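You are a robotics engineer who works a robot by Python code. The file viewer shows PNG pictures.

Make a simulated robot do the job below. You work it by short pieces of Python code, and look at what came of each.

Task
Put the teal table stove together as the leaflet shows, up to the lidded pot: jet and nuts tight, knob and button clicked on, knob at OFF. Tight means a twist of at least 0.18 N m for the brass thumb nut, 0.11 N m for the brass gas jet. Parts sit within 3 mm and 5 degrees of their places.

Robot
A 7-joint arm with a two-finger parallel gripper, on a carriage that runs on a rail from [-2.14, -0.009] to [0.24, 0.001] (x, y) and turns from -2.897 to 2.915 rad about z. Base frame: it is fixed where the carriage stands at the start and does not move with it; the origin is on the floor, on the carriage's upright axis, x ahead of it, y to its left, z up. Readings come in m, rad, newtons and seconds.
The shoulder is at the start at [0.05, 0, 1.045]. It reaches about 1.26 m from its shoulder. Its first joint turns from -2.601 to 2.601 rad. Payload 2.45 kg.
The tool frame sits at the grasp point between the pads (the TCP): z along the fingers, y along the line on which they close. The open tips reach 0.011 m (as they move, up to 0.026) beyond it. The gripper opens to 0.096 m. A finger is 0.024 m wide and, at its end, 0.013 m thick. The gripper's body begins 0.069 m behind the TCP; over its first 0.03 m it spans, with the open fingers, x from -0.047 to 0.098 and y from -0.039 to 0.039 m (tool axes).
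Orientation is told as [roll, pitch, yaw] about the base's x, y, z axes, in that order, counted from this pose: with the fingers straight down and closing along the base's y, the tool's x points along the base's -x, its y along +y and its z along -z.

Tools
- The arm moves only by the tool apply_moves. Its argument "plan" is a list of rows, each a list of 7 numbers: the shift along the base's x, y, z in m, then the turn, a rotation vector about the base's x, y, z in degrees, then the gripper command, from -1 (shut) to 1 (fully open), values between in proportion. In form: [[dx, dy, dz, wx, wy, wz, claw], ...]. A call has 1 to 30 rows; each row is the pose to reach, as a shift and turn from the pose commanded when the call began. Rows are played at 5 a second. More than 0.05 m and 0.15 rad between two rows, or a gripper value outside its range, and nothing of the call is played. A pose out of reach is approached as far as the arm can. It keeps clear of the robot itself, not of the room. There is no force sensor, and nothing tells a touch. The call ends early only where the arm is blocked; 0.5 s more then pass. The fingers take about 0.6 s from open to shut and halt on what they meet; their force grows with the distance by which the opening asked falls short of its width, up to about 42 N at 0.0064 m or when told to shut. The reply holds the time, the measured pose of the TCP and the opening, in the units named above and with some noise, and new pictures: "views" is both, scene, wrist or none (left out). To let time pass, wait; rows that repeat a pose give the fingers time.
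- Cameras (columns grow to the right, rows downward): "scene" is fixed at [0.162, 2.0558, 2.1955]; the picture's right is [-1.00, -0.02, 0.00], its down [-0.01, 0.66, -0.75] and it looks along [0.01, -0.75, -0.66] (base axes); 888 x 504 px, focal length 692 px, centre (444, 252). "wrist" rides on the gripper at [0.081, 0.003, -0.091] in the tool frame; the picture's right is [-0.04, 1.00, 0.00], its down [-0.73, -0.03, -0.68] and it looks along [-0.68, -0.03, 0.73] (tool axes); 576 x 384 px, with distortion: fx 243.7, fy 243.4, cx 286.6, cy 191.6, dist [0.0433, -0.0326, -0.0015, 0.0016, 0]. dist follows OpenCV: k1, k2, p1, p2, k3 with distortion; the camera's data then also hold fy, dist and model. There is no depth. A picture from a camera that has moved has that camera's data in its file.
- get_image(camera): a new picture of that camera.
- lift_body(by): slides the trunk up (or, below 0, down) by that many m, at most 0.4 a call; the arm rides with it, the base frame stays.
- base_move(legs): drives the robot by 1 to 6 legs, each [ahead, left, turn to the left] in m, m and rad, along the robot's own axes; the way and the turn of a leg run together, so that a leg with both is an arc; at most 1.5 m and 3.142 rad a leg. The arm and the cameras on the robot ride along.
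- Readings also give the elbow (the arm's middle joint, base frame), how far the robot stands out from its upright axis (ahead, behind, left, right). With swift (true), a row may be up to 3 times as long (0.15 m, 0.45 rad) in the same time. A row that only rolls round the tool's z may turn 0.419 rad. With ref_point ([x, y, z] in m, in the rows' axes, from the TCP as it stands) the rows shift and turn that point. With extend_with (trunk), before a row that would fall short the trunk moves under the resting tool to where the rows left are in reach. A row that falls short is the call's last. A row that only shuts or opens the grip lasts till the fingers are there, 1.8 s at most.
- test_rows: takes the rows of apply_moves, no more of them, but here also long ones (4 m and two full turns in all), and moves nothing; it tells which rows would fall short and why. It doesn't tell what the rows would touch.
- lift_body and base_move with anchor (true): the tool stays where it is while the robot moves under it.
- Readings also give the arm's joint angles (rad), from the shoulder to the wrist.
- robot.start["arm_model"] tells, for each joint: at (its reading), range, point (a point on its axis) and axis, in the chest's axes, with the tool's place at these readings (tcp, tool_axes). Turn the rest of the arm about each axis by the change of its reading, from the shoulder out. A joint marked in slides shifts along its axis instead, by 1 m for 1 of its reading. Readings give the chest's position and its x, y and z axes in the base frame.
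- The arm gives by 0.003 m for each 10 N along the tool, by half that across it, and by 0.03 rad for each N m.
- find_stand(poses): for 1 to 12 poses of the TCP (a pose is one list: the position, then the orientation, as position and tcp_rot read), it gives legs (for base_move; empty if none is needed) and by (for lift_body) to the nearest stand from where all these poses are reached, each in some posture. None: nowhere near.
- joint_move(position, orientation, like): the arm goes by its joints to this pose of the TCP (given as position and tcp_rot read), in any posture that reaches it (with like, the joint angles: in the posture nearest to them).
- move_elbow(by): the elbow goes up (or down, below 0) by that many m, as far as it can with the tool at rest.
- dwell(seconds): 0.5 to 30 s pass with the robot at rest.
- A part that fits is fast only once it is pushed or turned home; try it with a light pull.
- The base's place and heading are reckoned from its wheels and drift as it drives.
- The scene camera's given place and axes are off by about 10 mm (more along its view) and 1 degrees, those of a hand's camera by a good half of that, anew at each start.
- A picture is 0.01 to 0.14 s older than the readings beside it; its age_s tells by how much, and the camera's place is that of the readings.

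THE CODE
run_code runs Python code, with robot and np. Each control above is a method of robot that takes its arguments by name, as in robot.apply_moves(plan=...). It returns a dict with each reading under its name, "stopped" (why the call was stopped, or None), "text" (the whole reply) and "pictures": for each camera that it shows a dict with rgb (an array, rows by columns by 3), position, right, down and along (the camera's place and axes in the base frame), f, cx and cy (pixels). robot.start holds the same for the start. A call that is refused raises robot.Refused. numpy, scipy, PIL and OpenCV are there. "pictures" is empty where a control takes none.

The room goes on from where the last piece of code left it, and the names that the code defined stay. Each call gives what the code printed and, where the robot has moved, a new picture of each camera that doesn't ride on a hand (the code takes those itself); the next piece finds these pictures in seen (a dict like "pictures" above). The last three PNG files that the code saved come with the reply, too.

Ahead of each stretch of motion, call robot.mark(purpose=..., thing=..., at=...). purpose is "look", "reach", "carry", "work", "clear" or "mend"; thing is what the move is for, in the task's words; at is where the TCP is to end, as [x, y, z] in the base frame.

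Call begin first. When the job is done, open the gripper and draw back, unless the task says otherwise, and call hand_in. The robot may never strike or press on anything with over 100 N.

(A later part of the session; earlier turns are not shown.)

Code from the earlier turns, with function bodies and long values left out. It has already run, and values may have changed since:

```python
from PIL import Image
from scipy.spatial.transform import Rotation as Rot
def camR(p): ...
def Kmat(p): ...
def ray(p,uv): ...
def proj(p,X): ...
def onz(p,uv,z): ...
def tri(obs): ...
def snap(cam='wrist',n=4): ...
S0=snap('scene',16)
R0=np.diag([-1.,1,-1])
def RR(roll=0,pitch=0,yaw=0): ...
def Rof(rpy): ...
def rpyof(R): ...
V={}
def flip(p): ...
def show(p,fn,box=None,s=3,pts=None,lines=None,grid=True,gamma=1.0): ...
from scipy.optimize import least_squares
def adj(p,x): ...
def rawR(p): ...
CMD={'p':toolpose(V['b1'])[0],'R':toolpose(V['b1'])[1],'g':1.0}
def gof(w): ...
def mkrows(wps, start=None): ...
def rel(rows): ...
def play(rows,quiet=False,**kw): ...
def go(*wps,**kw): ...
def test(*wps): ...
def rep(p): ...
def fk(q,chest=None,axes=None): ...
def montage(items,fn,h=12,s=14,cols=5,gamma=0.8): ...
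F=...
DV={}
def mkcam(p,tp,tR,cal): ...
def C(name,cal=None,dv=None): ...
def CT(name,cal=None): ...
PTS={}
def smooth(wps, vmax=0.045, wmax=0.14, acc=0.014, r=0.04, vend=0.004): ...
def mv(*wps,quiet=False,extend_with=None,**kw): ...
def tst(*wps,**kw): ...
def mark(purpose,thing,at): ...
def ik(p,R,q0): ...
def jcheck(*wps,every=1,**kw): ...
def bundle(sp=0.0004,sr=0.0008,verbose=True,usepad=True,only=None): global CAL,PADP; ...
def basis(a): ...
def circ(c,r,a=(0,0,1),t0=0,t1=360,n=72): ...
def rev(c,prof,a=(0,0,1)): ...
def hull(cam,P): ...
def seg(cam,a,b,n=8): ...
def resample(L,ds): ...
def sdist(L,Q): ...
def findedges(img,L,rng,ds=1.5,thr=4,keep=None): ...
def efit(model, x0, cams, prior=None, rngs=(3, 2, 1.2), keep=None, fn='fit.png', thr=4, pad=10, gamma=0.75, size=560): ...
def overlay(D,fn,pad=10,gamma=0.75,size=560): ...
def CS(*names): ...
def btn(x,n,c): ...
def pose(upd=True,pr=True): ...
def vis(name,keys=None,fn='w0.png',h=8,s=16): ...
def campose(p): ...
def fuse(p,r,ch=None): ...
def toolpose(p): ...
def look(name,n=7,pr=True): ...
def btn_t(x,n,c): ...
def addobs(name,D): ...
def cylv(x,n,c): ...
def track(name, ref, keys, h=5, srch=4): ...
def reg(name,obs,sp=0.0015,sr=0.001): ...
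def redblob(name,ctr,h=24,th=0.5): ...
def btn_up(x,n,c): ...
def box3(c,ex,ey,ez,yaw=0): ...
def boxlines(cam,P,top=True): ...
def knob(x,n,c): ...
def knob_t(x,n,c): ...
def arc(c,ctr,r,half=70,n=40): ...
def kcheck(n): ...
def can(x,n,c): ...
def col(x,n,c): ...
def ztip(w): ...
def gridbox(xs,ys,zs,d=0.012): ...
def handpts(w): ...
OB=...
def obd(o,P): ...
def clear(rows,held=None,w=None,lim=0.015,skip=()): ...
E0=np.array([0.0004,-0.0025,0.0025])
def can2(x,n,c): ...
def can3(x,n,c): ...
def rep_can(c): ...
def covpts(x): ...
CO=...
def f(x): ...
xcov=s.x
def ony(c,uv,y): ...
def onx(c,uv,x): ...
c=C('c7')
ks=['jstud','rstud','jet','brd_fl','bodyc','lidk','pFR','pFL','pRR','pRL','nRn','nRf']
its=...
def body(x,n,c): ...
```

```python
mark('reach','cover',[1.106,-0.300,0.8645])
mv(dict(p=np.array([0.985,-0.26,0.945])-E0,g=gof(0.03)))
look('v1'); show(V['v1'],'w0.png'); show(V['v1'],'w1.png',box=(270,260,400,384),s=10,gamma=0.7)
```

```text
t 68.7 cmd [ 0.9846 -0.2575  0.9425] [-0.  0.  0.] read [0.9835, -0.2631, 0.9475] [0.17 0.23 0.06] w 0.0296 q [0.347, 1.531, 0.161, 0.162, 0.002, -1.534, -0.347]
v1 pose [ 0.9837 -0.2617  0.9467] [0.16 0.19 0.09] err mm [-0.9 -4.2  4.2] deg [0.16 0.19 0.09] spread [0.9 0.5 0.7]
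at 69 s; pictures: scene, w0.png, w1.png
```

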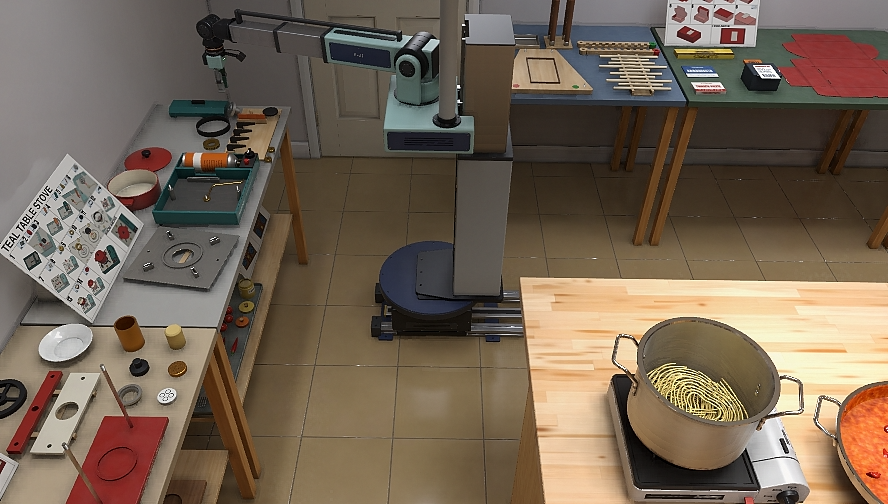

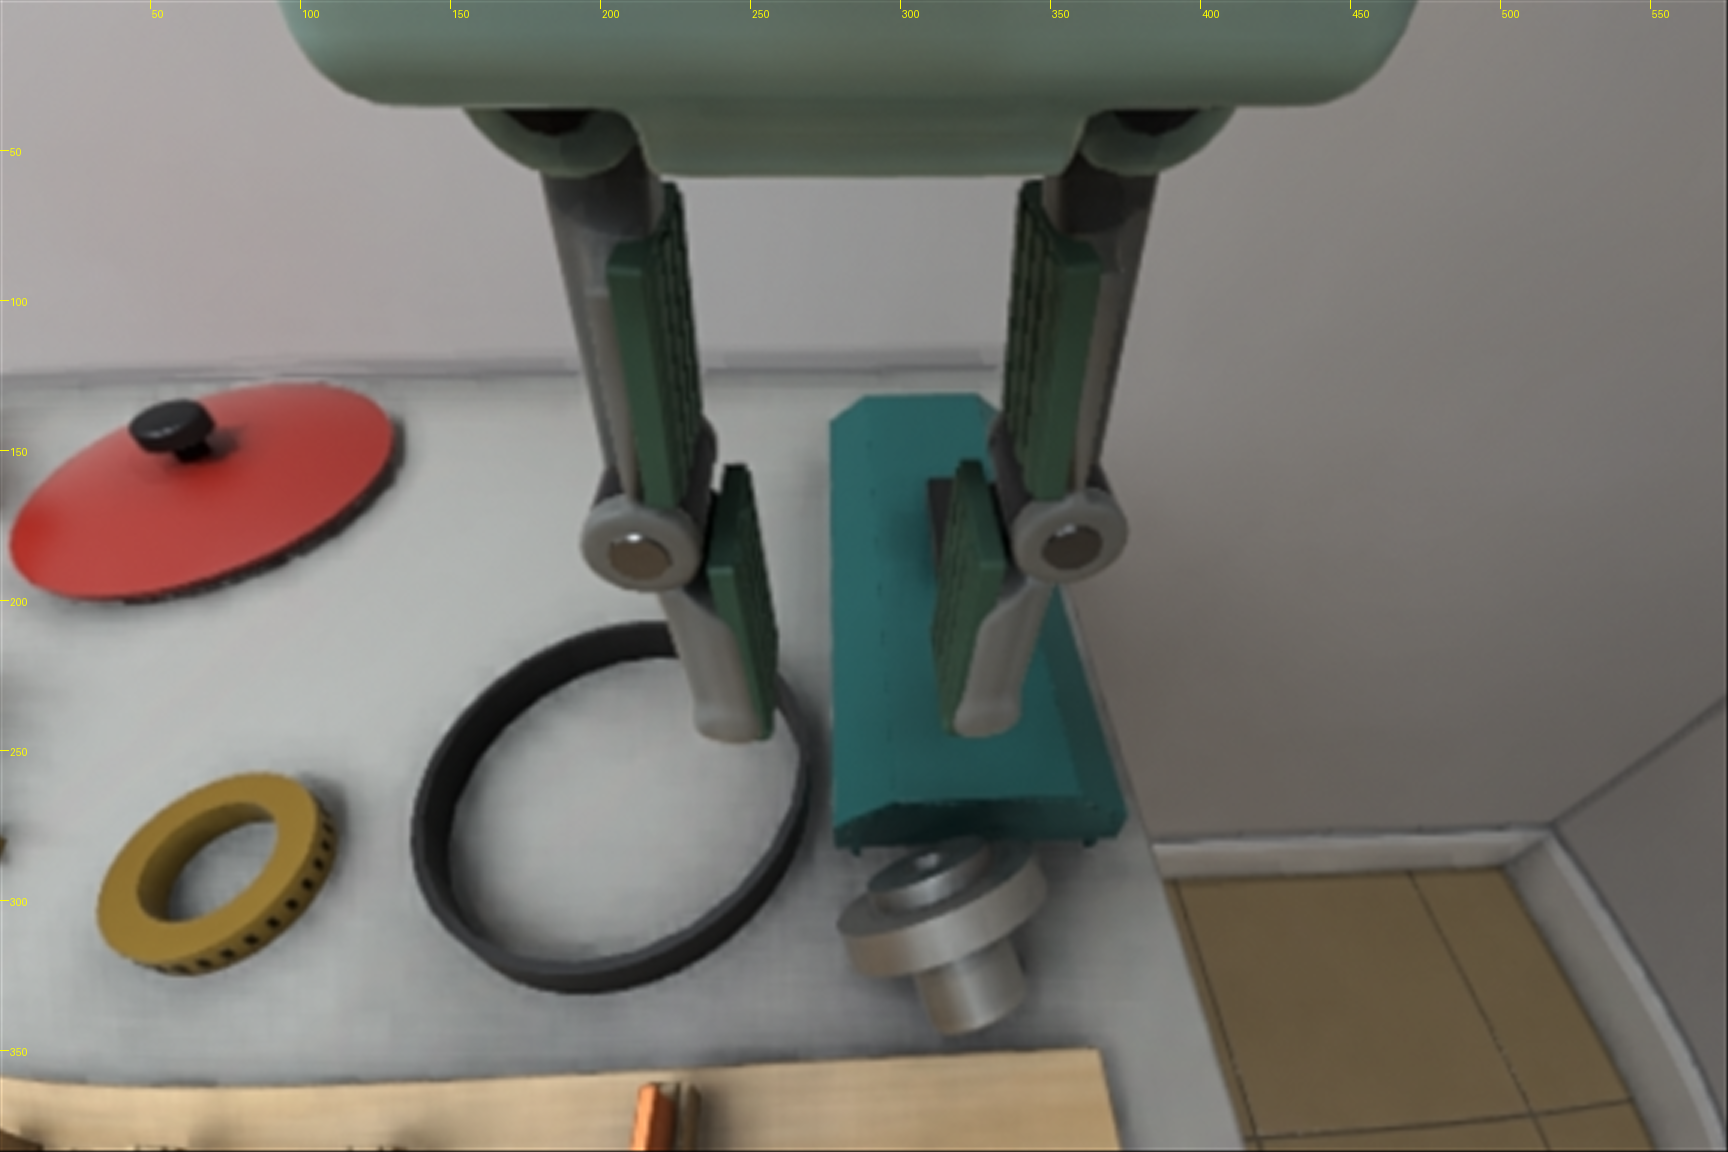

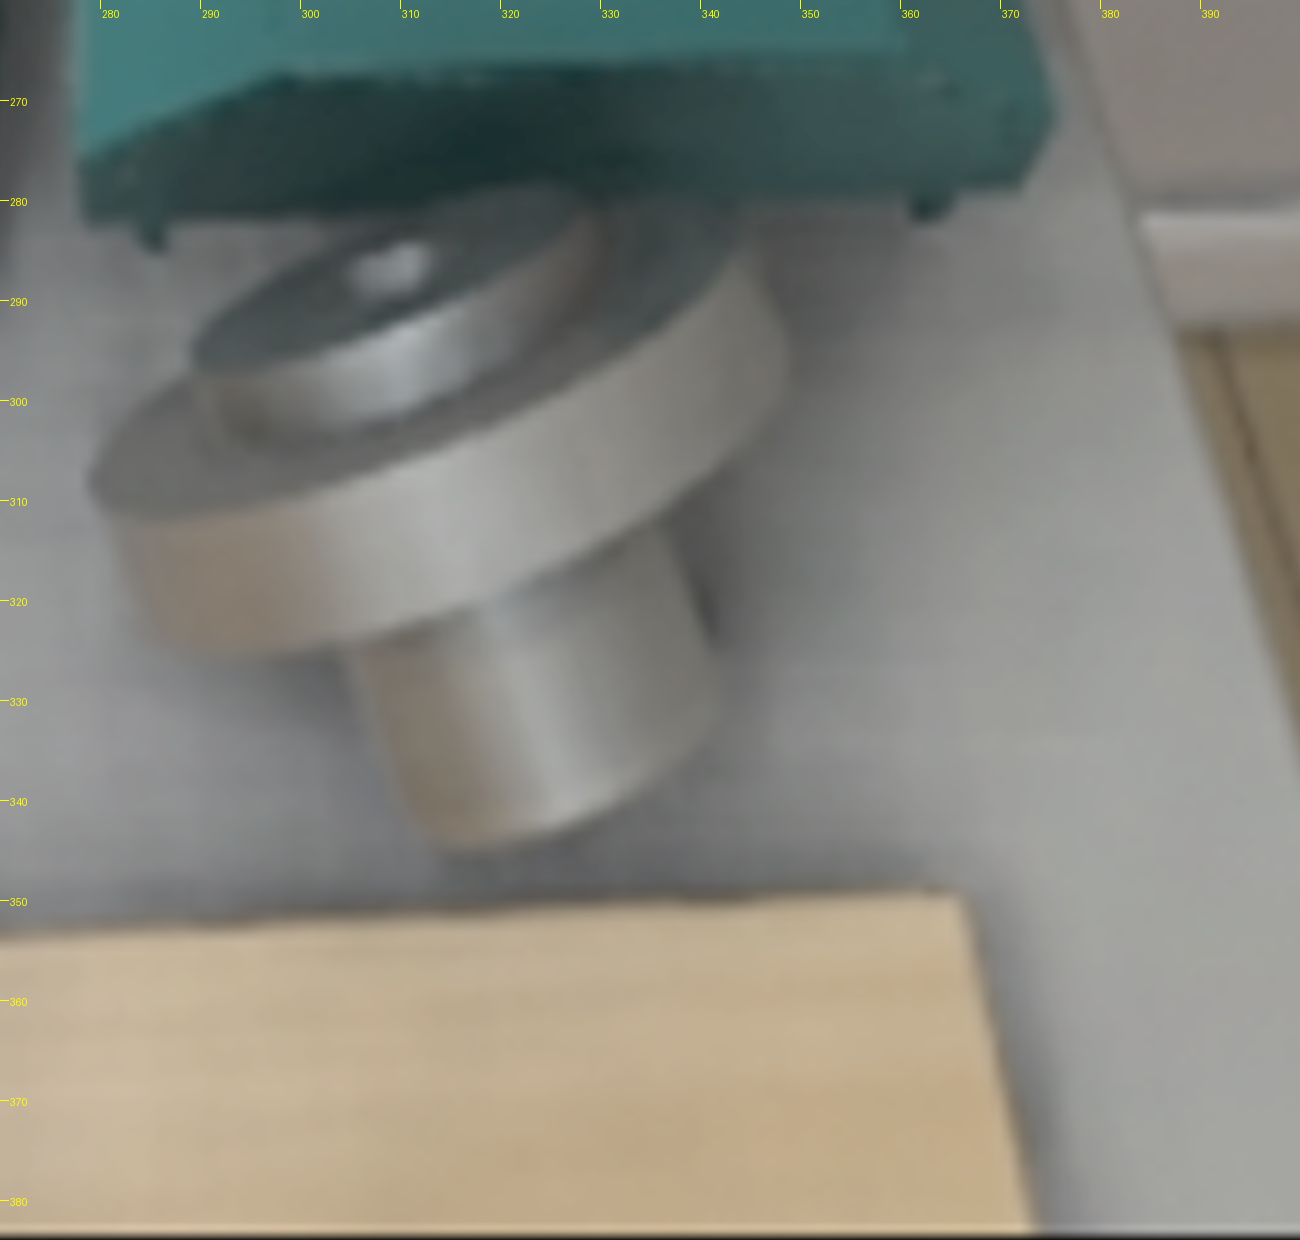

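```python
addobs('v1',dict(brd_fr=(366.4,349.0),lidk=(57,139.5)))
CO['v1']=dict(tnl=(297.3,267),tnr=(360.7,264.7),snl=(277.7,276.3),snr=(375.7,271.7),bnl=(278.3,282.7),bnr=(372.3,279.3),tfl=(288,131.7),tfr=(326.5,131),sfl=(276.7,141))
CO['c7']=dict(tfl=(485,126),tfr=(518,125.7),sfl=(470.7,137),bfl=(469,143.5))
its=[(v,uv,k) for v in ['v1','c7'] for k,uv in CO[v].items()]+[('v1',(57,139.5),'lidk')]
montage(its,'w0.png',h=8,s=16,cols=7,gamma=0.6)
```

```text
at 69 s; pictures: w0.png
```

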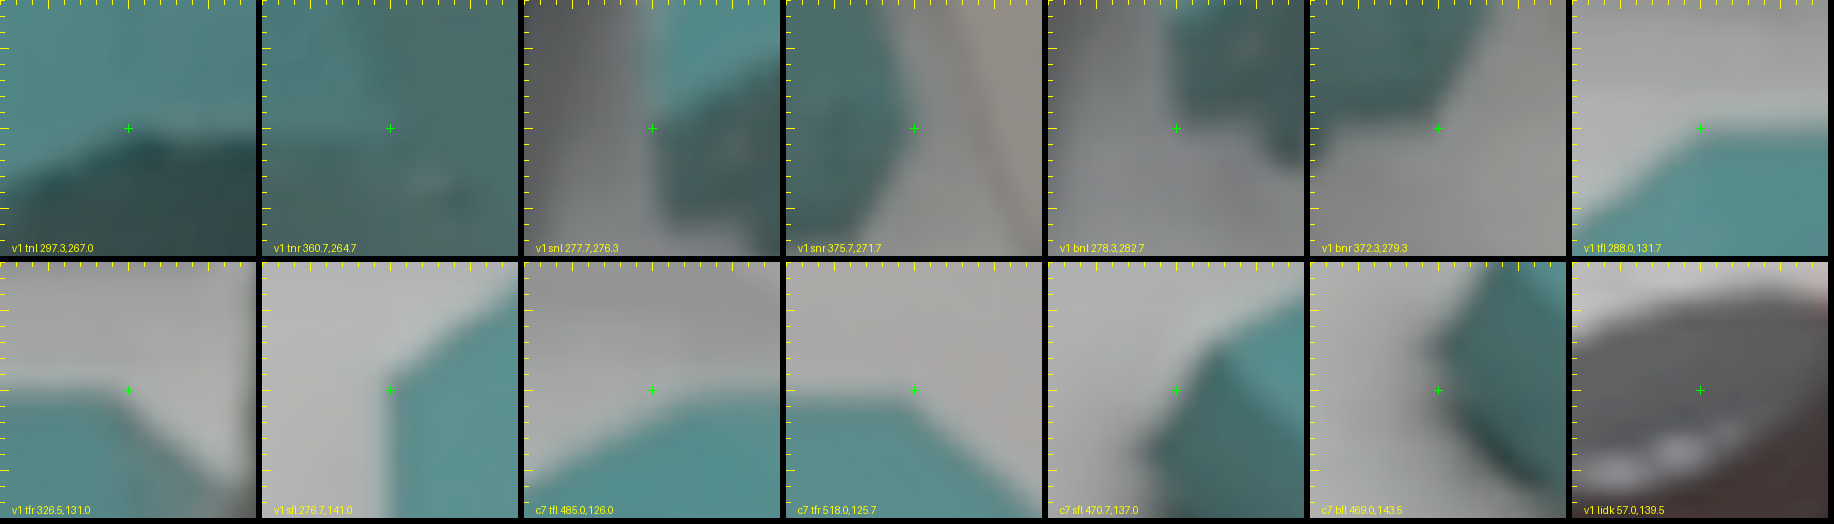

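```python
CO['v1']=dict(tnl=(297.0,267),tnr=(360.3,265.0),snl=(277.6,276.1),snr=(375.8,271.8),bnl=(278.3,282.7),bnr=(372.2,279.0),tfl=(288,131.7),tfr=(325.8,131.1),sfl=(276.6,140.5))
CO['c7']=dict(tfl=(487,126.1),tfr=(517.6,126.0),sfl=(472.5,134.2),bfl=(468.2,141.3))
for v in ['v1','c7','b1','k3','start']:
    for k,uv in CO[v].items():
        if k in ['tnl','tnr','snl','snr','tfl','tfr','sfl','bnr','bnl']: F.setdefault('cov_'+k,{})[v]=uv
bundle(sp=0.0008,verbose=False); print(DV['v1'],DV['b1'])
def f(x):
    D=covpts(x); return np.concatenate([proj(C(v),D[k])[0]-uv for v in CO for k,uv in CO[v].items()])
s=least_squares(f,xcov,x_scale=0.001,loss='soft_l1',f_scale=0.5); xcov=s.x; print(xcov,np.degrees(xcov[2]),np.sqrt(np.mean(s.fun**2)))
for uv in [(283.7,285.3),(286.5,285.3),(361.2,282.3),(364.2,282.3)]: print('tab',onz(C('v1'),uv,0.7993))
def axis_of(yaw,el): return np.array([np.cos(el)*np.cos(yaw),np.cos(el)*np.sin(yaw),np.sin(el)])
def cyl_parts(c,b,a,r,h0,h1,top='full',bot='near'):
    u,v,_=basis(a); d=c['position']-(b+a*(h0+h1)/2); t=np.arctan2(d@v,d@u); be=np.arccos(r/np.hypot(d@u,d@v)); T,Bd=np.degrees(t),np.degrees(be)
    Ls=[seg(c,b+r*(np.cos(t+s*be)*u+np.sin(t+s*be)*v)+a*h0,b+r*(np.cos(t+s*be)*u+np.sin(t+s*be)*v)+a*h1,4) for s in(1,-1)]
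    for h,m in ((h1,top),(h0,bot)):
        if m=='full': Ls.append(proj(c,circ(b+a*h,r,a)))
        elif m=='near': Ls.append(proj(c,circ(b+a*h,r,a,T-Bd,T+Bd,36)))
    return Ls
def burner(x,n,c):
    b=np.array(x[:3]); a=axis_of(x[3],x[4]); r1,R_,r2,h1,h2,h3=x[5:11]
    if n in('v1','b1'): return cyl_parts(c,b,a,r1,0,h1*0.6,None,'near')+cyl_parts(c,b,a,R_,h1,h2,'near','near')+cyl_parts(c,b,a,r2,h2,h3,'full','near')
    return cyl_parts(c,b,a,r1,0,h1*0.8,None,'near')+cyl_parts(c,b,a,R_,h1,h2,'near','near')
cams=CS('v1','b1','start')
pts={'v1':{2:[(317,345),(330,341),(340,334)],5:[(285,311.8),(310,307),(335,295)],6:[(290,325.5),(315,321),(340,307)],9:[(289,295),(300,297),(325,278.3),(315,290.7),(300,286)],10:[(300,303),(320,297)],0:[(307,330)],1:[(339.5,320)]},
 'b1':{2:[(375,311.5),(385,309)],5:[(357,289.3),(375,286),(388,279)],6:[(360,298.3),(378,295),(392,287.5)],9:[(354,280),(362,280.5),(378,268.7),(375,276)],10:[(362,285)]},
 'start':{2:[(345,190)],6:[(340,175.5),(350,171.5)],5:[(335,168),(345,165)]}}
def f(x):
    r=[]
    for n in pts:
        Ls=burner(x,n,cams[n])
        for k,Q in pts[n].items():
            Q=np.array(Q,float); r.append(sdist(Ls[k],Q) if k>1 else min([sdist(Ls[j],Q) for j in (0,1)],key=lambda e:np.abs(e).sum()))
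    return np.concatenate(r)
s=least_squares(f,[0.955,-0.295,0.811,0.35,0.5,0.014,0.028,0.017,0.025,0.036,0.043],x_scale=0.001); print(s.x,s.fun.round(1))
xbur=efit(burner,s.x,cams,prior=[.005]*3+[.1,.1]+[.003]*6,rngs=(1.5,1.2),thr=2.5)
a=axis_of(*xbur[3:5]); P=rev(xbur[:3],[(xbur[5],0),(xbur[6],xbur[8]),(xbur[6],xbur[9]),(xbur[7],xbur[10])],a); print(np.degrees(xbur[3:5]),P.min(0),P.max(0))
```

```text
cal deg [ 0.498  -0.821  -0.0683] +- [0.0393 0.0496 0.0553] mm [-0.5643 -0.872   2.9074] +- [0.3983 0.1256 0.5615] pad [0.0236 0.0229 0.043  0.0486 0.0499 0.0106 0.0153 0.0166 0.0257] cost 172.74420709269435 262
[-0.0002 -0.      0.0003 -0.0001 -0.0002 -0.0001] [ 0.0006  0.0002 -0.0004 -0.0009  0.0013 -0.0002]
[ 1.1052 -0.2996  0.0036  0.2093  0.0896  0.0546  0.8072  0.8219  0.8372  0.0007  0.0474  0.0106  0.8501] 0.20799370248579266 0.35450333432073966
tab [ 1.0008 -0.2604  0.7993]
tab [ 1.0007 -0.2631  0.7993]
tab [ 1.0013 -0.3364  0.7993]
tab [ 1.0012 -0.3393  0.7993]
[ 0.9558 -0.2944  0.8091  0.4055  0.5589  0.0138  0.0312  0.0182  0.0238  0.0337  0.0385] [-0.5  0.5  0.4  0.5 -0.4 -0.7  0.3 -0.2  0.8  0.2 -0.3  0.2  0.5  0.   0.3 -0.7 -0.1 -0.4 -0.2  0.3  0.1 -0.6  0.2 -0.2 -0.5  0.3 -0.3 -0.1  0.1
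  0.4 -0.4 -1.2 -0.8 -0.6  2.2  1.3]
fit [ 0.9561 -0.2942  0.8089  0.4059  0.5546  0.0139  0.0298  0.0176  0.0228  0.033   0.0385] sd [0.0004 0.0003 0.0009 0.0072 0.0094 0.0003 0.0004 0.0003 0.0004 0.0004 0.0003] rms px 0.35 n 503
[23.2581 31.7781] [ 0.9475 -0.3146  0.7955] [ 1.0005 -0.255   0.8516]
at 69 s; pictures: fit.png
```

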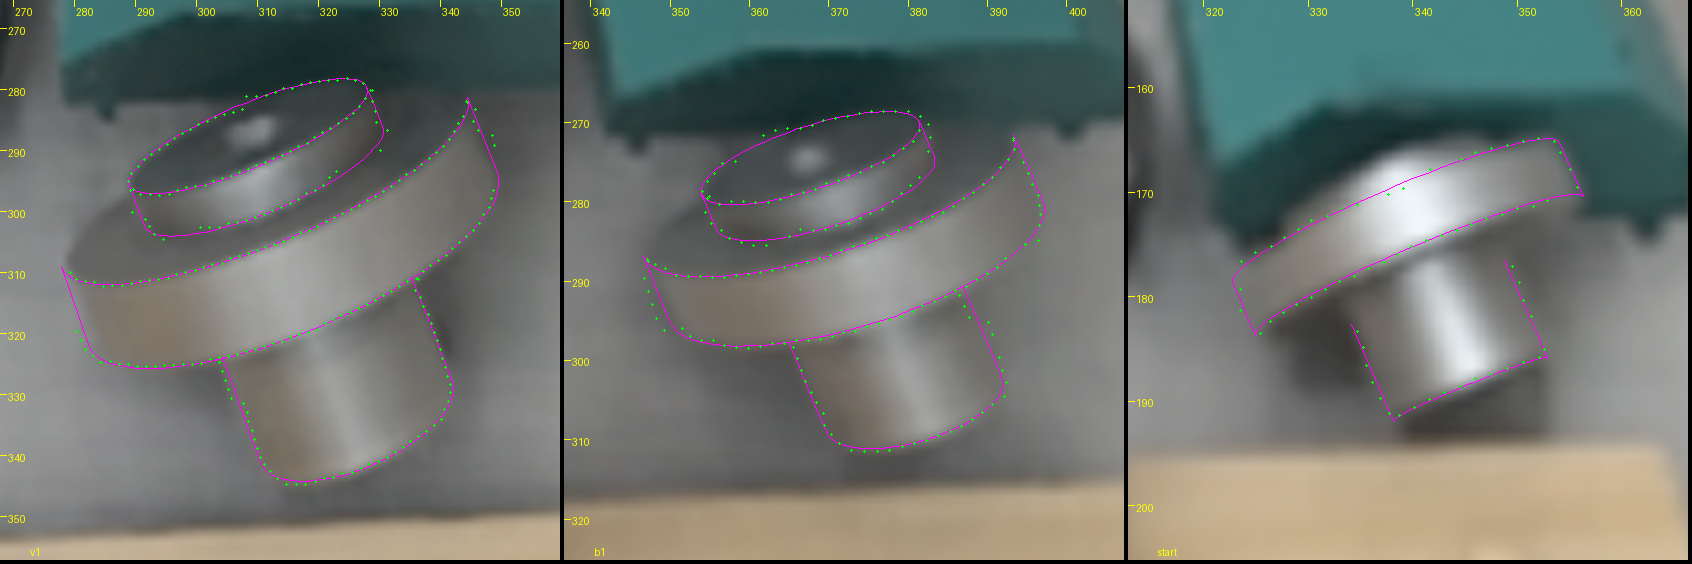

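```python
Pv=np.array([1.1059,-0.2997,0.8647]); Rv=RR(0,0,0.2)
E1=np.array([0.0005,-0.0035,0.0032])
W=[dict(p=Pv+[-0.004,0,0.04]-E1,g=gof(0.024),r=0.03),dict(p=Pv+[0,0,0.002]-E1,R=Rv)]
rows=smooth(W,acc=0.01,vend=0.003); clear(rows,skip=['covh'])
mark('reach','cover',Pv); play(rows)
look('v2'); show(V['v2'],'w0.png',pts=proj(C('v2'),list(covpts(xcov).values())))
```

```text
clearance mm (row of 8): {'cover': (5.2, 7)}
t 70.9 cmd [ 1.1054 -0.2962  0.8635] [-0.   0.   0.2] read [1.1044, -0.3003, 0.8662] [0.34 0.11 0.11] w 0.0244 q [0.34, 1.449, 0.227, 0.229, 0.003, -1.452, -0.34]
v2 pose [ 1.1047 -0.2983  0.8661] [0.27 0.06 0.1 ] err mm [-0.7 -2.1  2.6] deg [ 0.27  0.06 -0.1 ] spread [1.5 1.2 1.4]
at 71 s; pictures: scene, w0.png
```

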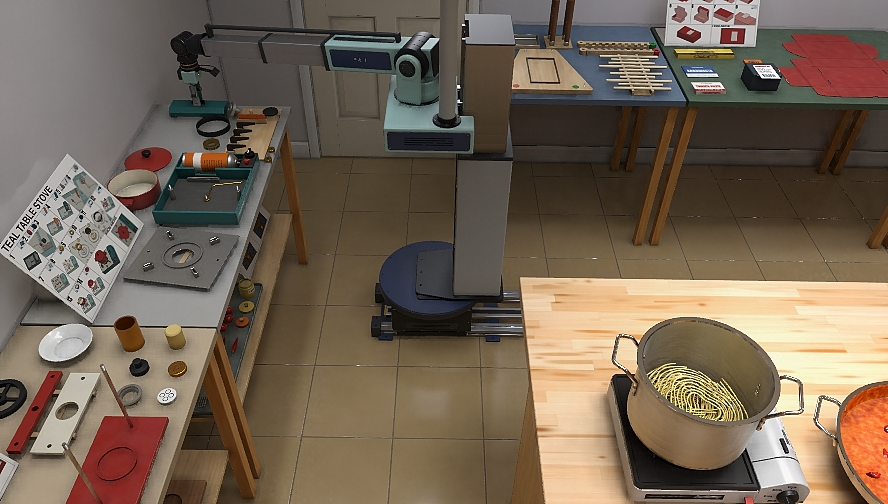

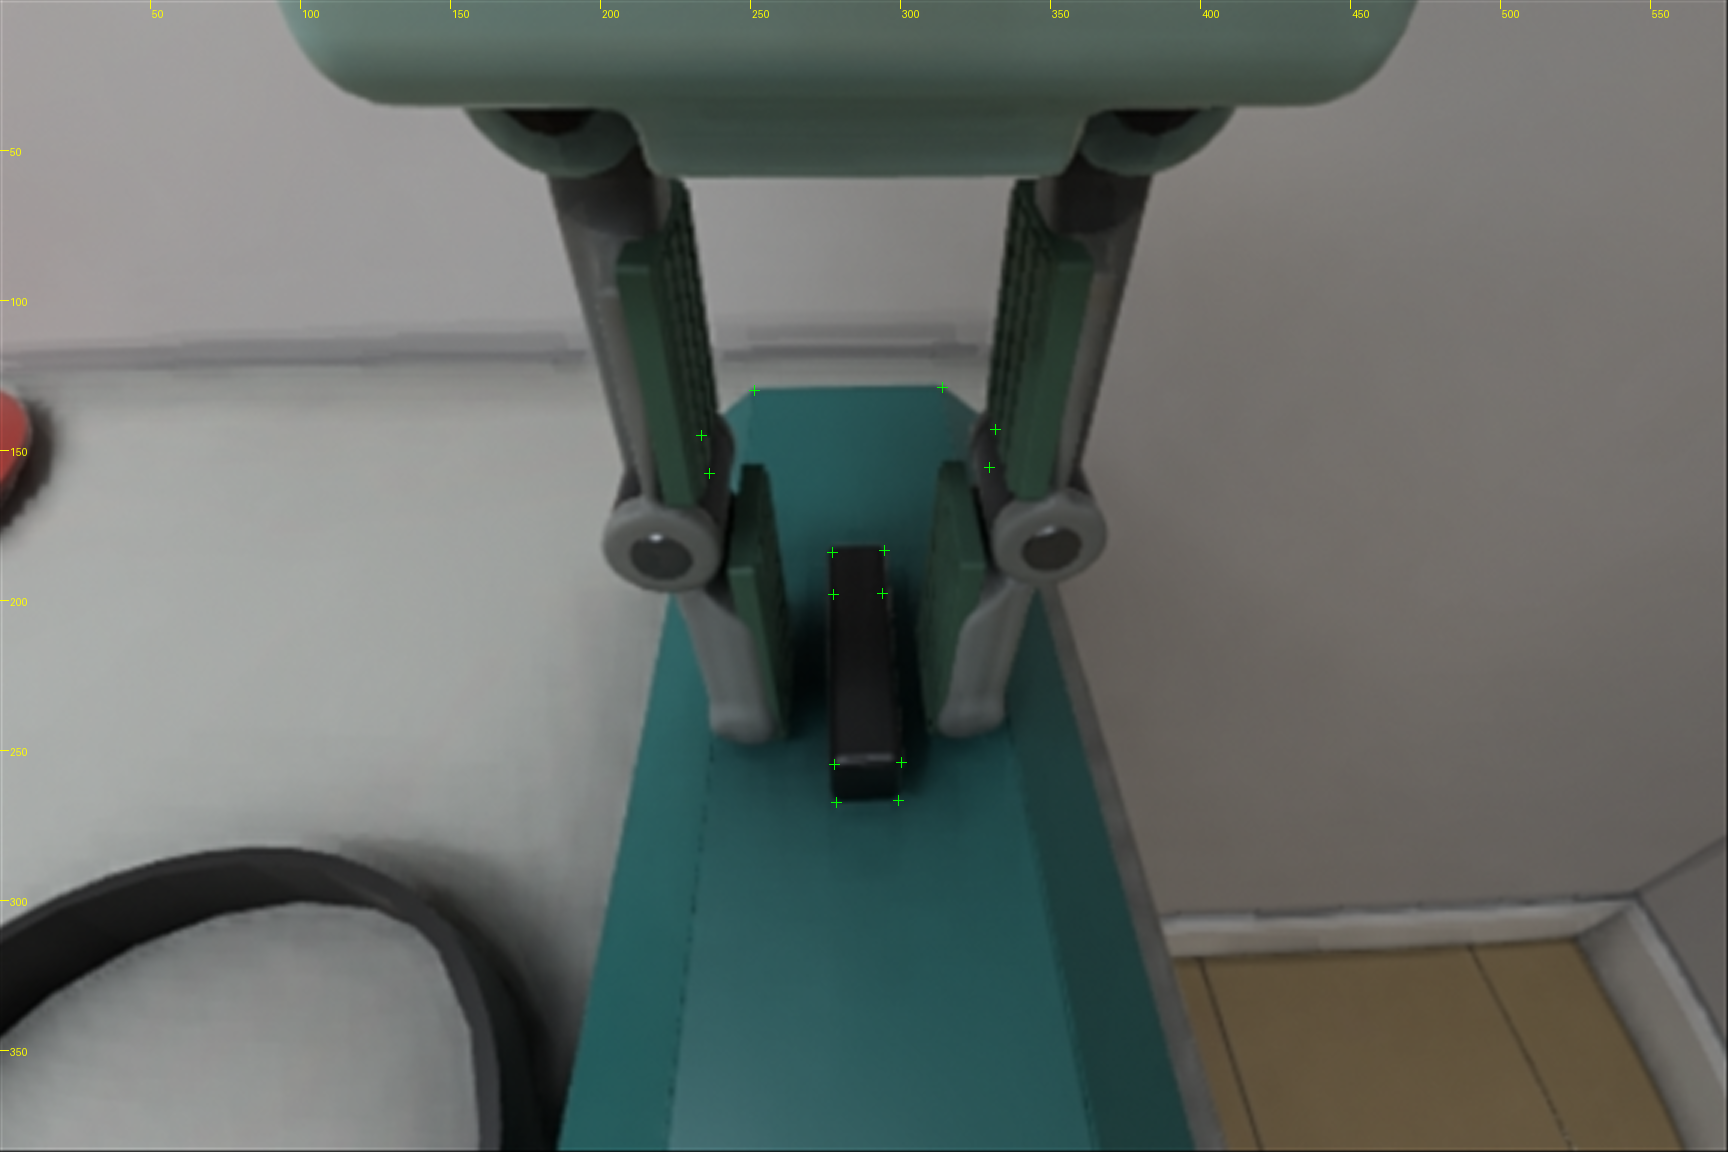

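```python
go(dict(p=CMD['p']+[0.0008,-0.001,-0.0005],g=gof(0.016)),dict(g=-1))
look('v3')
def covm(x,n,c,base=None):
    xx=xcov.copy(); xx[[0,1,2]]=x[:3]; dz=x[3]; xx[[6,7,8,12]]+=dz; xx[10]=x[4]; xx[12]+=x[5]; xx[9]=x[6]; xx[4]=x[7]; xx[5]=x[8]
    D=covpts(xx); L=lambda a,b,t0=0,t1=1: seg(c,D[a]+(D[b]-D[a])*t0,D[a]+(D[b]-D[a])*t1,12)
    if n=='v2': return [L('tfl','tfr',0.05,0.95),L('snl','sfl',0.25,0.62),L('snr','sfr',0.25,0.62),L('tnl','tfl',0.25,0.42),L('tnr','tfr',0.25,0.42),L('Hfl','Hfr',.1,.9),L('hnl','hnr',.1,.9)]
    if n=='v3': return [L('tfl','tfr',0.25,0.75),L('snl','sfl',0.25,0.62),L('snr','sfr',0.25,0.62),L('tnl','tfl',0.25,0.42),L('tnr','tfr',0.25,0.42),L('Hfl','Hfr',.1,.9),L('hnl','hnr',.1,.9)]
x2=efit(covm,[*xcov[:3],0,0.048,0.001,0,0.09,0.054],CS('v2'),prior=[.003,.003,.01,.002,.001,.001,.0003,.0005,.001],rngs=(3,1.5),thr=2.5,fn=None)
x3=efit(covm,x2,CS('v3'),prior=[.003,.003,.01,.002,1e-5,1e-5,1e-5,1e-5,1e-5],rngs=(3,1.5),thr=2.5,size=900)
c=C('v3'); Vc_t=c['tR'].T@(np.array([x3[0],x3[1],0.7995+x3[3]])-c['tp']); VR_t=c['tR'].T@Rot.from_euler('z',x3[2]).as_matrix(); print(Vc_t,np.degrees(Rot.from_matrix(R0@VR_t).as_rotvec()))
```

```text
t 71.6 cmd [ 1.1062 -0.2972  0.863 ] [-0.   0.   0.2] read [1.1059, -0.2997, 0.8668] [0.23 0.11 0.11] w 0.0116 q [0.342, 1.449, 0.229, 0.229, 0.003, -1.452, -0.342]
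v3 pose [ 1.1059 -0.2998  0.8662] [0.24 0.13 0.12] err mm [-0.3 -2.6  3.2] deg [ 0.24  0.13 -0.08] spread [1.6 1.9 1. ]
fit [ 1.1062 -0.2992  0.0028  0.0003  0.048   0.0009 -0.      0.09    0.0531] sd [0.0007 0.0001 0.0027 0.0005 0.0008 0.0007 0.0003 0.0003 0.0003] rms px 0.39 n 340
fit [ 1.1068 -0.2998  0.0017  0.0004  0.048   0.0009 -0.      0.09    0.0531] sd [0.0002 0.0001 0.0027 0.0002 0.     0.     0.     0.     0.    ] rms px 0.29 n 321
[-0.001  -0.0003  0.0663] [-0.2417 -0.132  -0.0171]
at 72 s; pictures: scene, fit.png
```

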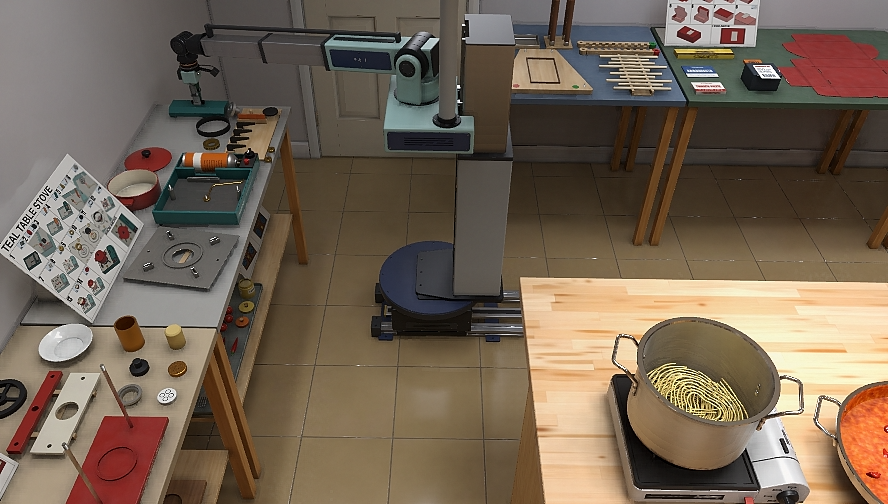

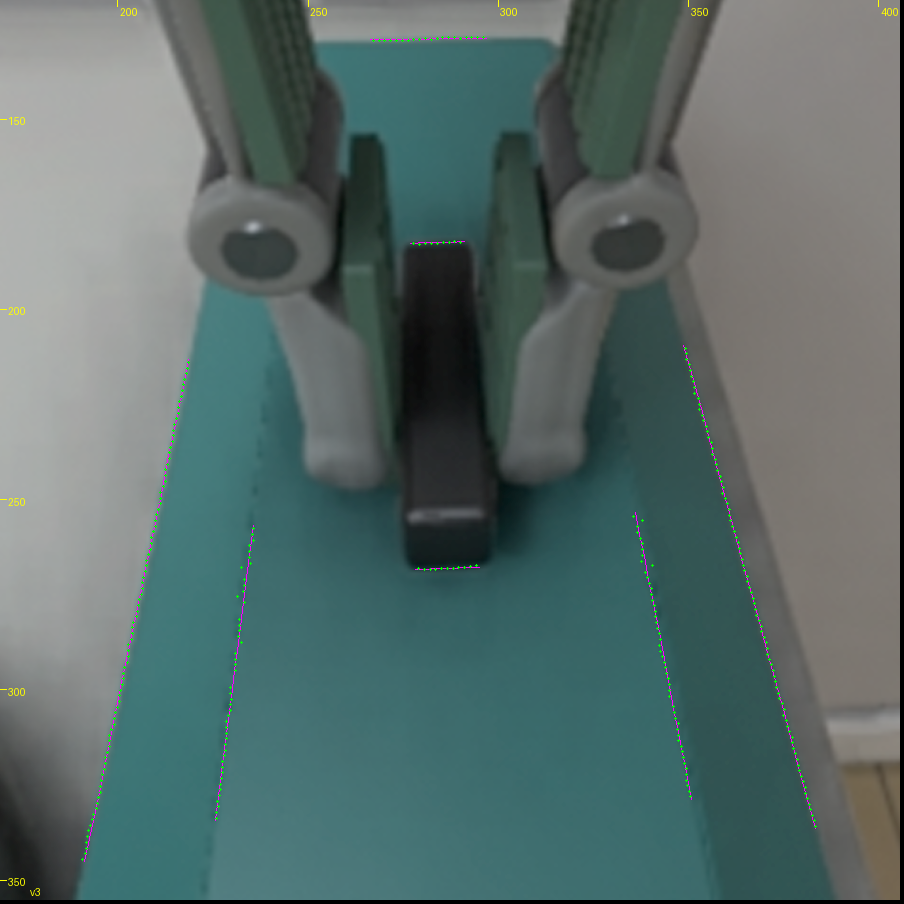

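```python
covP=(gridbox((-0.105,0.105),(-0.045,0.045),(0.0,0.022),0.015)@VR_t.T)+Vc_t
Vgoal=np.array([0.9493,0.1064,0.8456]); Rv2=RR(0,0,0.17)
Pv2=Vgoal-Rv2@Vc_t; print(Pv2)
W=[dict(p=CMD['p']+[0.004,0,0.012],r=0.005),dict(p=CMD['p']+[0.004,0,0.085],r=0.04),dict(p=Pv2+[0.012,-0.06,0.075]-E0,R=Rv2,r=0.04),dict(p=Pv2+[0.001,0,0.062]-E0,r=0.015),dict(p=Pv2+[0.001,0,0.016]-E0)]
rows=mkrows([dict(p=CMD['p']+[0.003,0,0.003])]); 
c0=dict(CMD); CMD.update(p=rows[-1][0]); rows+=smooth(W,acc=0.012); CMD.update(c0)
clear(rows,held=covP,w=0.0116,skip=['cover','covh','can'])
for r_ in rows[-7:]: print(r_[0]+E0-Pv2)
```

```text
[0.9483 0.1067 0.9119]
clearance mm (row of 17): {'held:table': (0.7, 0), 'held:burner': (-2.4, 0), 'held:knob': (8.8, 16), 'held:panel': (3.2, 16), 'held:stove': (6.7, 16)}
[ 0.0369 -0.1175  0.069 ]
[ 0.02   -0.0779  0.0728]
[ 0.0079 -0.0372  0.0699]
[ 0.0017 -0.0037  0.0592]
[0.001  0.     0.0352]
[0.001  0.     0.0198]
[0.001 0.    0.016]
at 72 s; pictures: none, as the robot has not moved
```

```python
mark('carry','cover',Pv2); play(rows); OB.pop('cover'); OB.pop('covh')
look('v4'); show(V['v4'],'w0.png'); o=vis('v4',['jstud','rstud','jet','brd_fl','lidk','bodyL','sup1','sup2','nRn','nRf'],fn='w1.png')
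S1=snap('scene',8); Image.fromarray(S1['rgb'][95:185,160:280]).resize((1440,1080),Image.BICUBIC).save('s1.png')
```

```text
t 75.5 cmd [0.9489 0.1092 0.9254] [0.   0.   0.17] read [0.9493, 0.1051, 0.9287] [ 0.17 -0.06  0.11] w 0.0001 q [-0.145, 1.501, 0.124, 0.126, 0.002, -1.501, 0.145]
v4 pose [0.9488 0.1066 0.9281] [ 0.08 -0.01  0.12] err mm [-0.1 -2.6  2.7] deg [ 0.08 -0.01 -0.05] spread [0.2 0.5 1.2]
at 75 s; pictures: scene, w0.png, w1.png, s1.png
```

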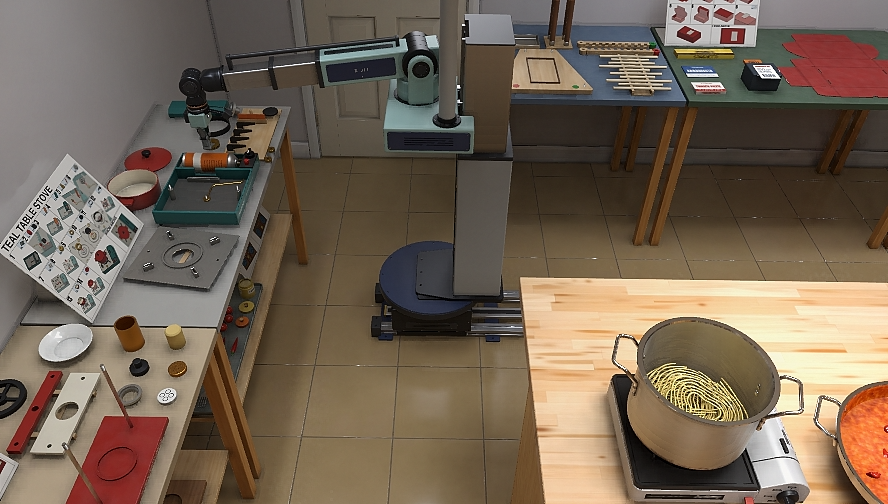

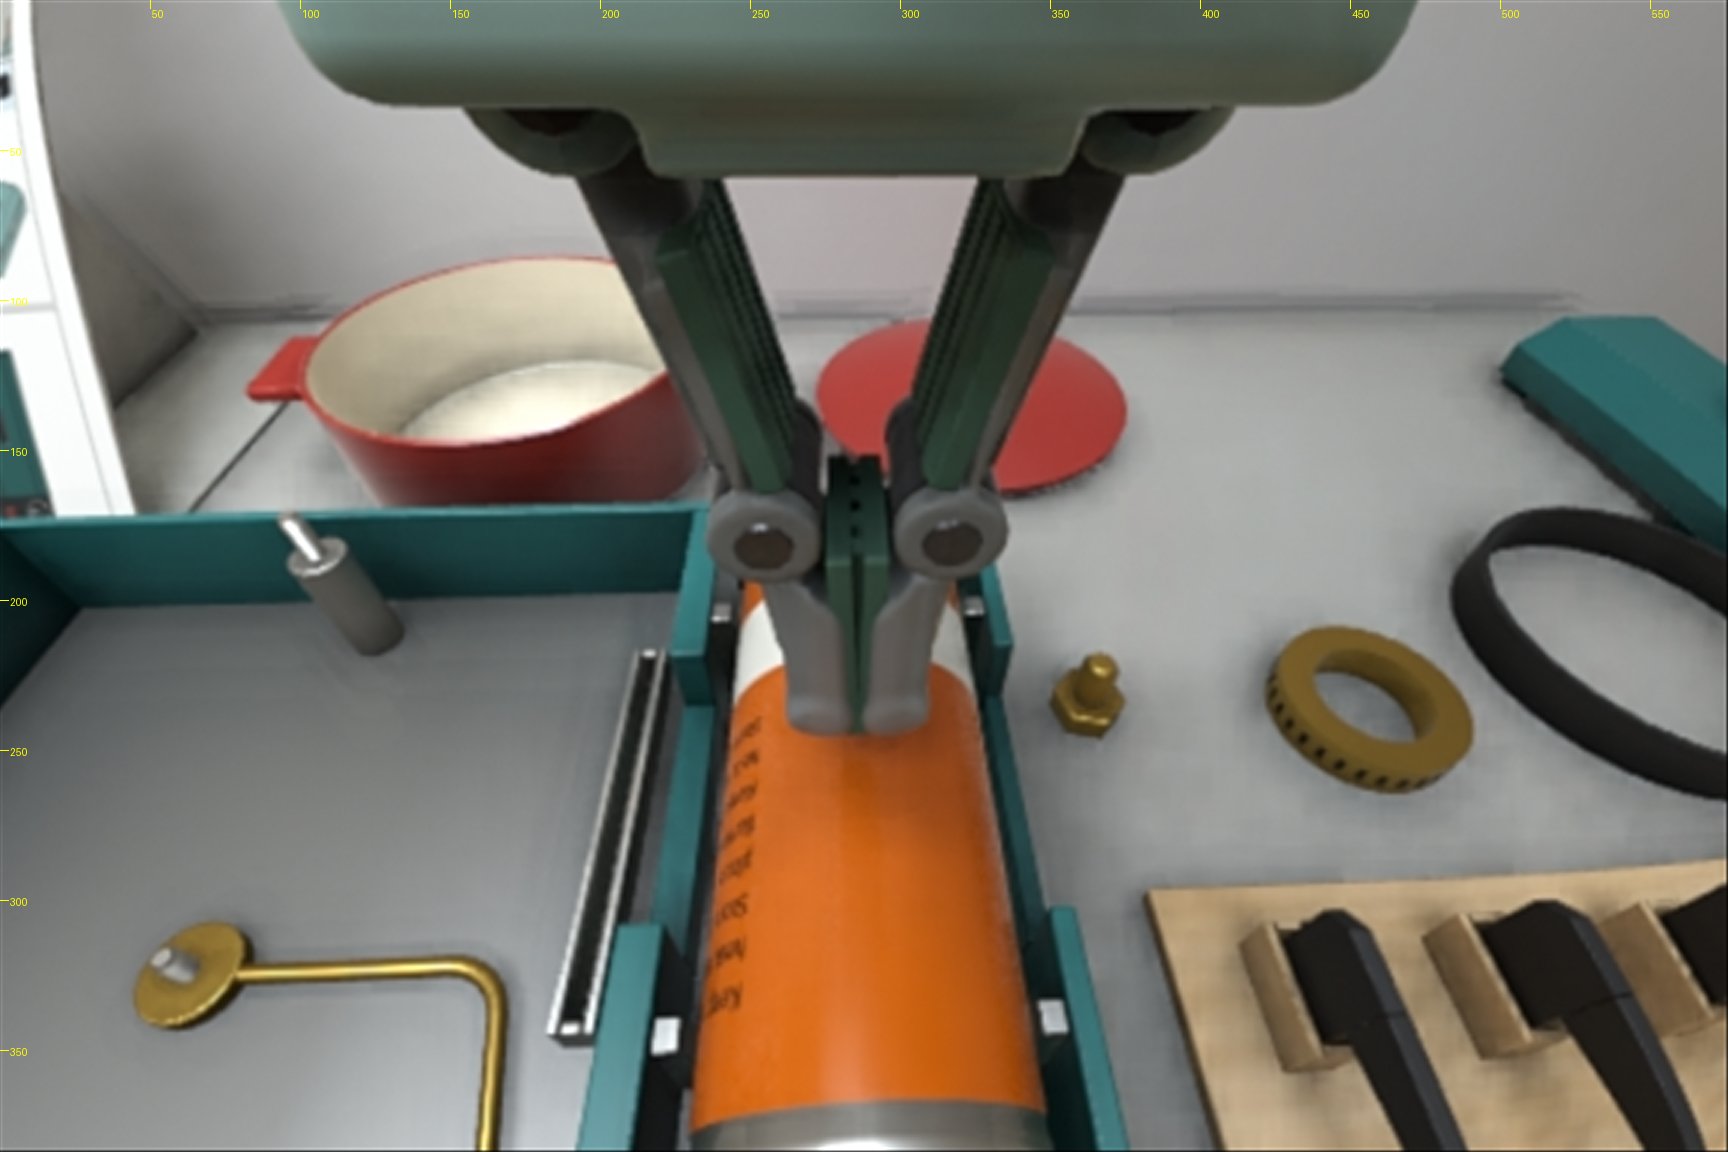

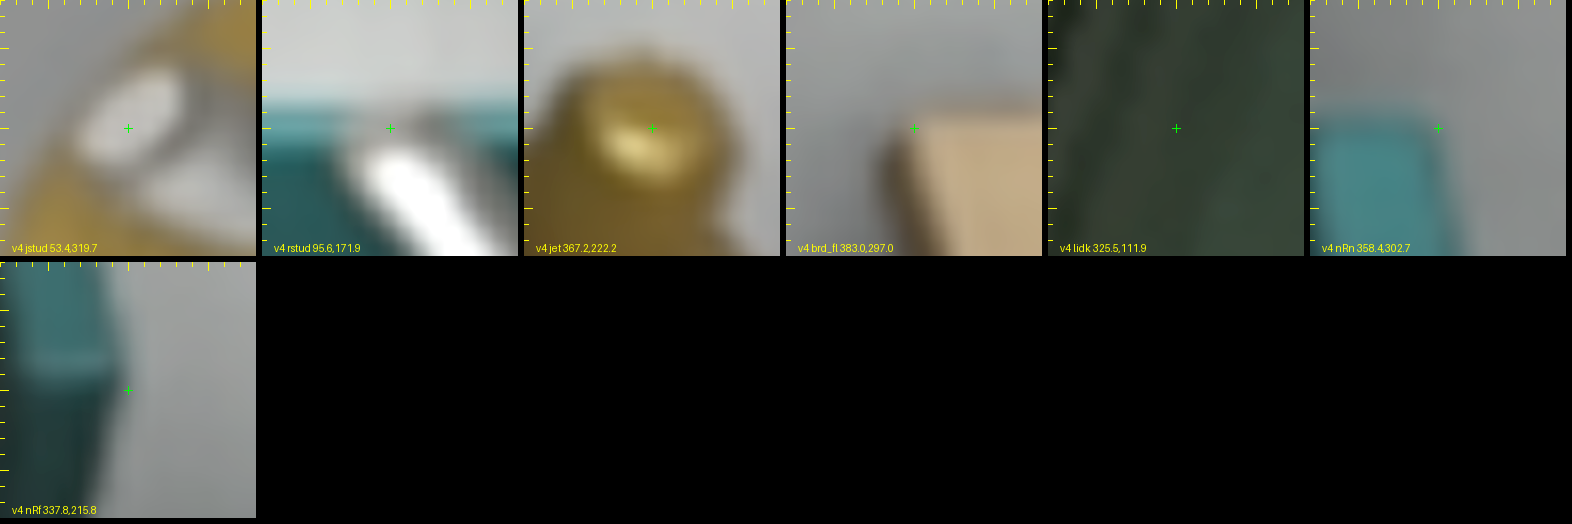

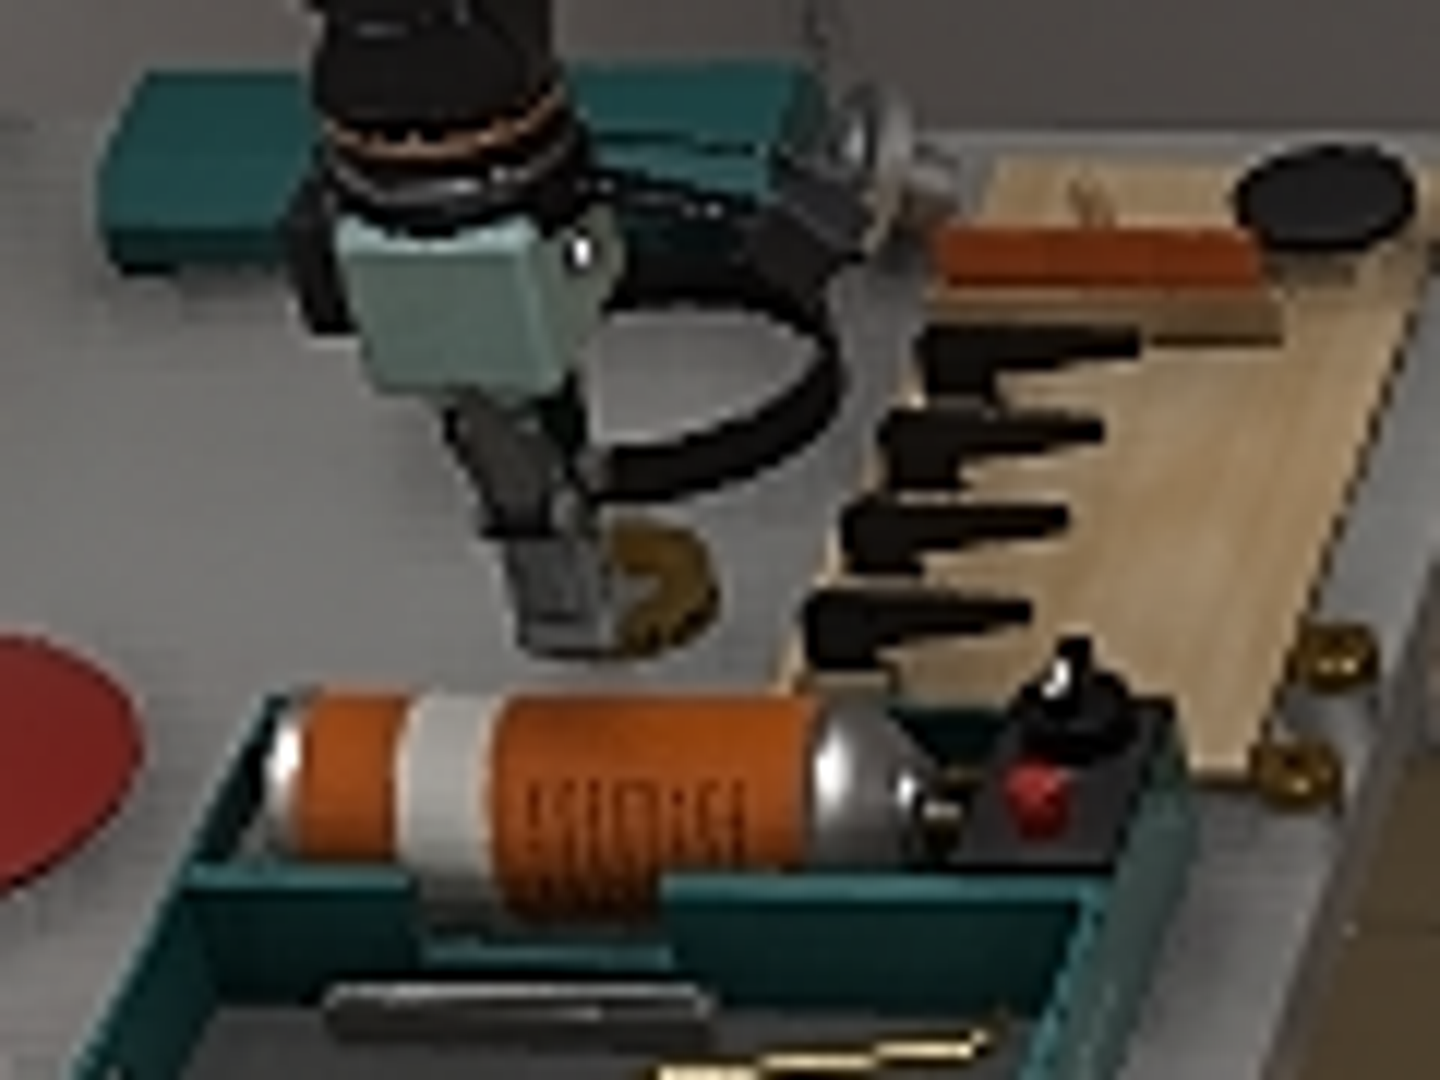

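```python
c=reg('v4',dict(jstud=(53.6,319.2),rstud=(95.5,171.5),jet=(366.5,221.7),brd_fl=(382.4,296.2),nRn=(357.8,301.9),nRf=(337.6,214.6)))
D=covpts(xcov)
show(V['v4'],'w0.png',box=(480,90,576,190),s=10,pts=proj(c,[D[k] for k in ['tfl','tfr','sfl','bfl','Hfl']]),gamma=0.7)
I=Image.new('RGB',(1440,1300)); I.paste(Image.fromarray(S0['rgb'][92:132,162:252]).resize((1440,640),Image.BICUBIC),(0,0)); I.paste(Image.fromarray(S1['rgb'][92:132,162:252]).resize((1440,640),Image.BICUBIC),(0,660)); I.save('s1.png')
show(V['v3'],'w1.png',box=(230,170,340,280),s=10,gamma=0.55)
```

```text
reg v4 dv deg [ 0.01  0.02 -0.03] mm [-0.54 -0.28  0.  ] tp [0.9482 0.1063 0.9281] err [-0.61 -2.9   2.69] res {'jstud': (-0.1, -0.2), 'rstud': (0.0, 0.0), 'jet': (0.3, -0.1), 'brd_fl': (0.1, 0.0), 'nRn': (0.0, -0.2), 'nRf': (-0.2, 0.6)}
at 75 s; pictures: w0.png, s1.png, w1.png
```

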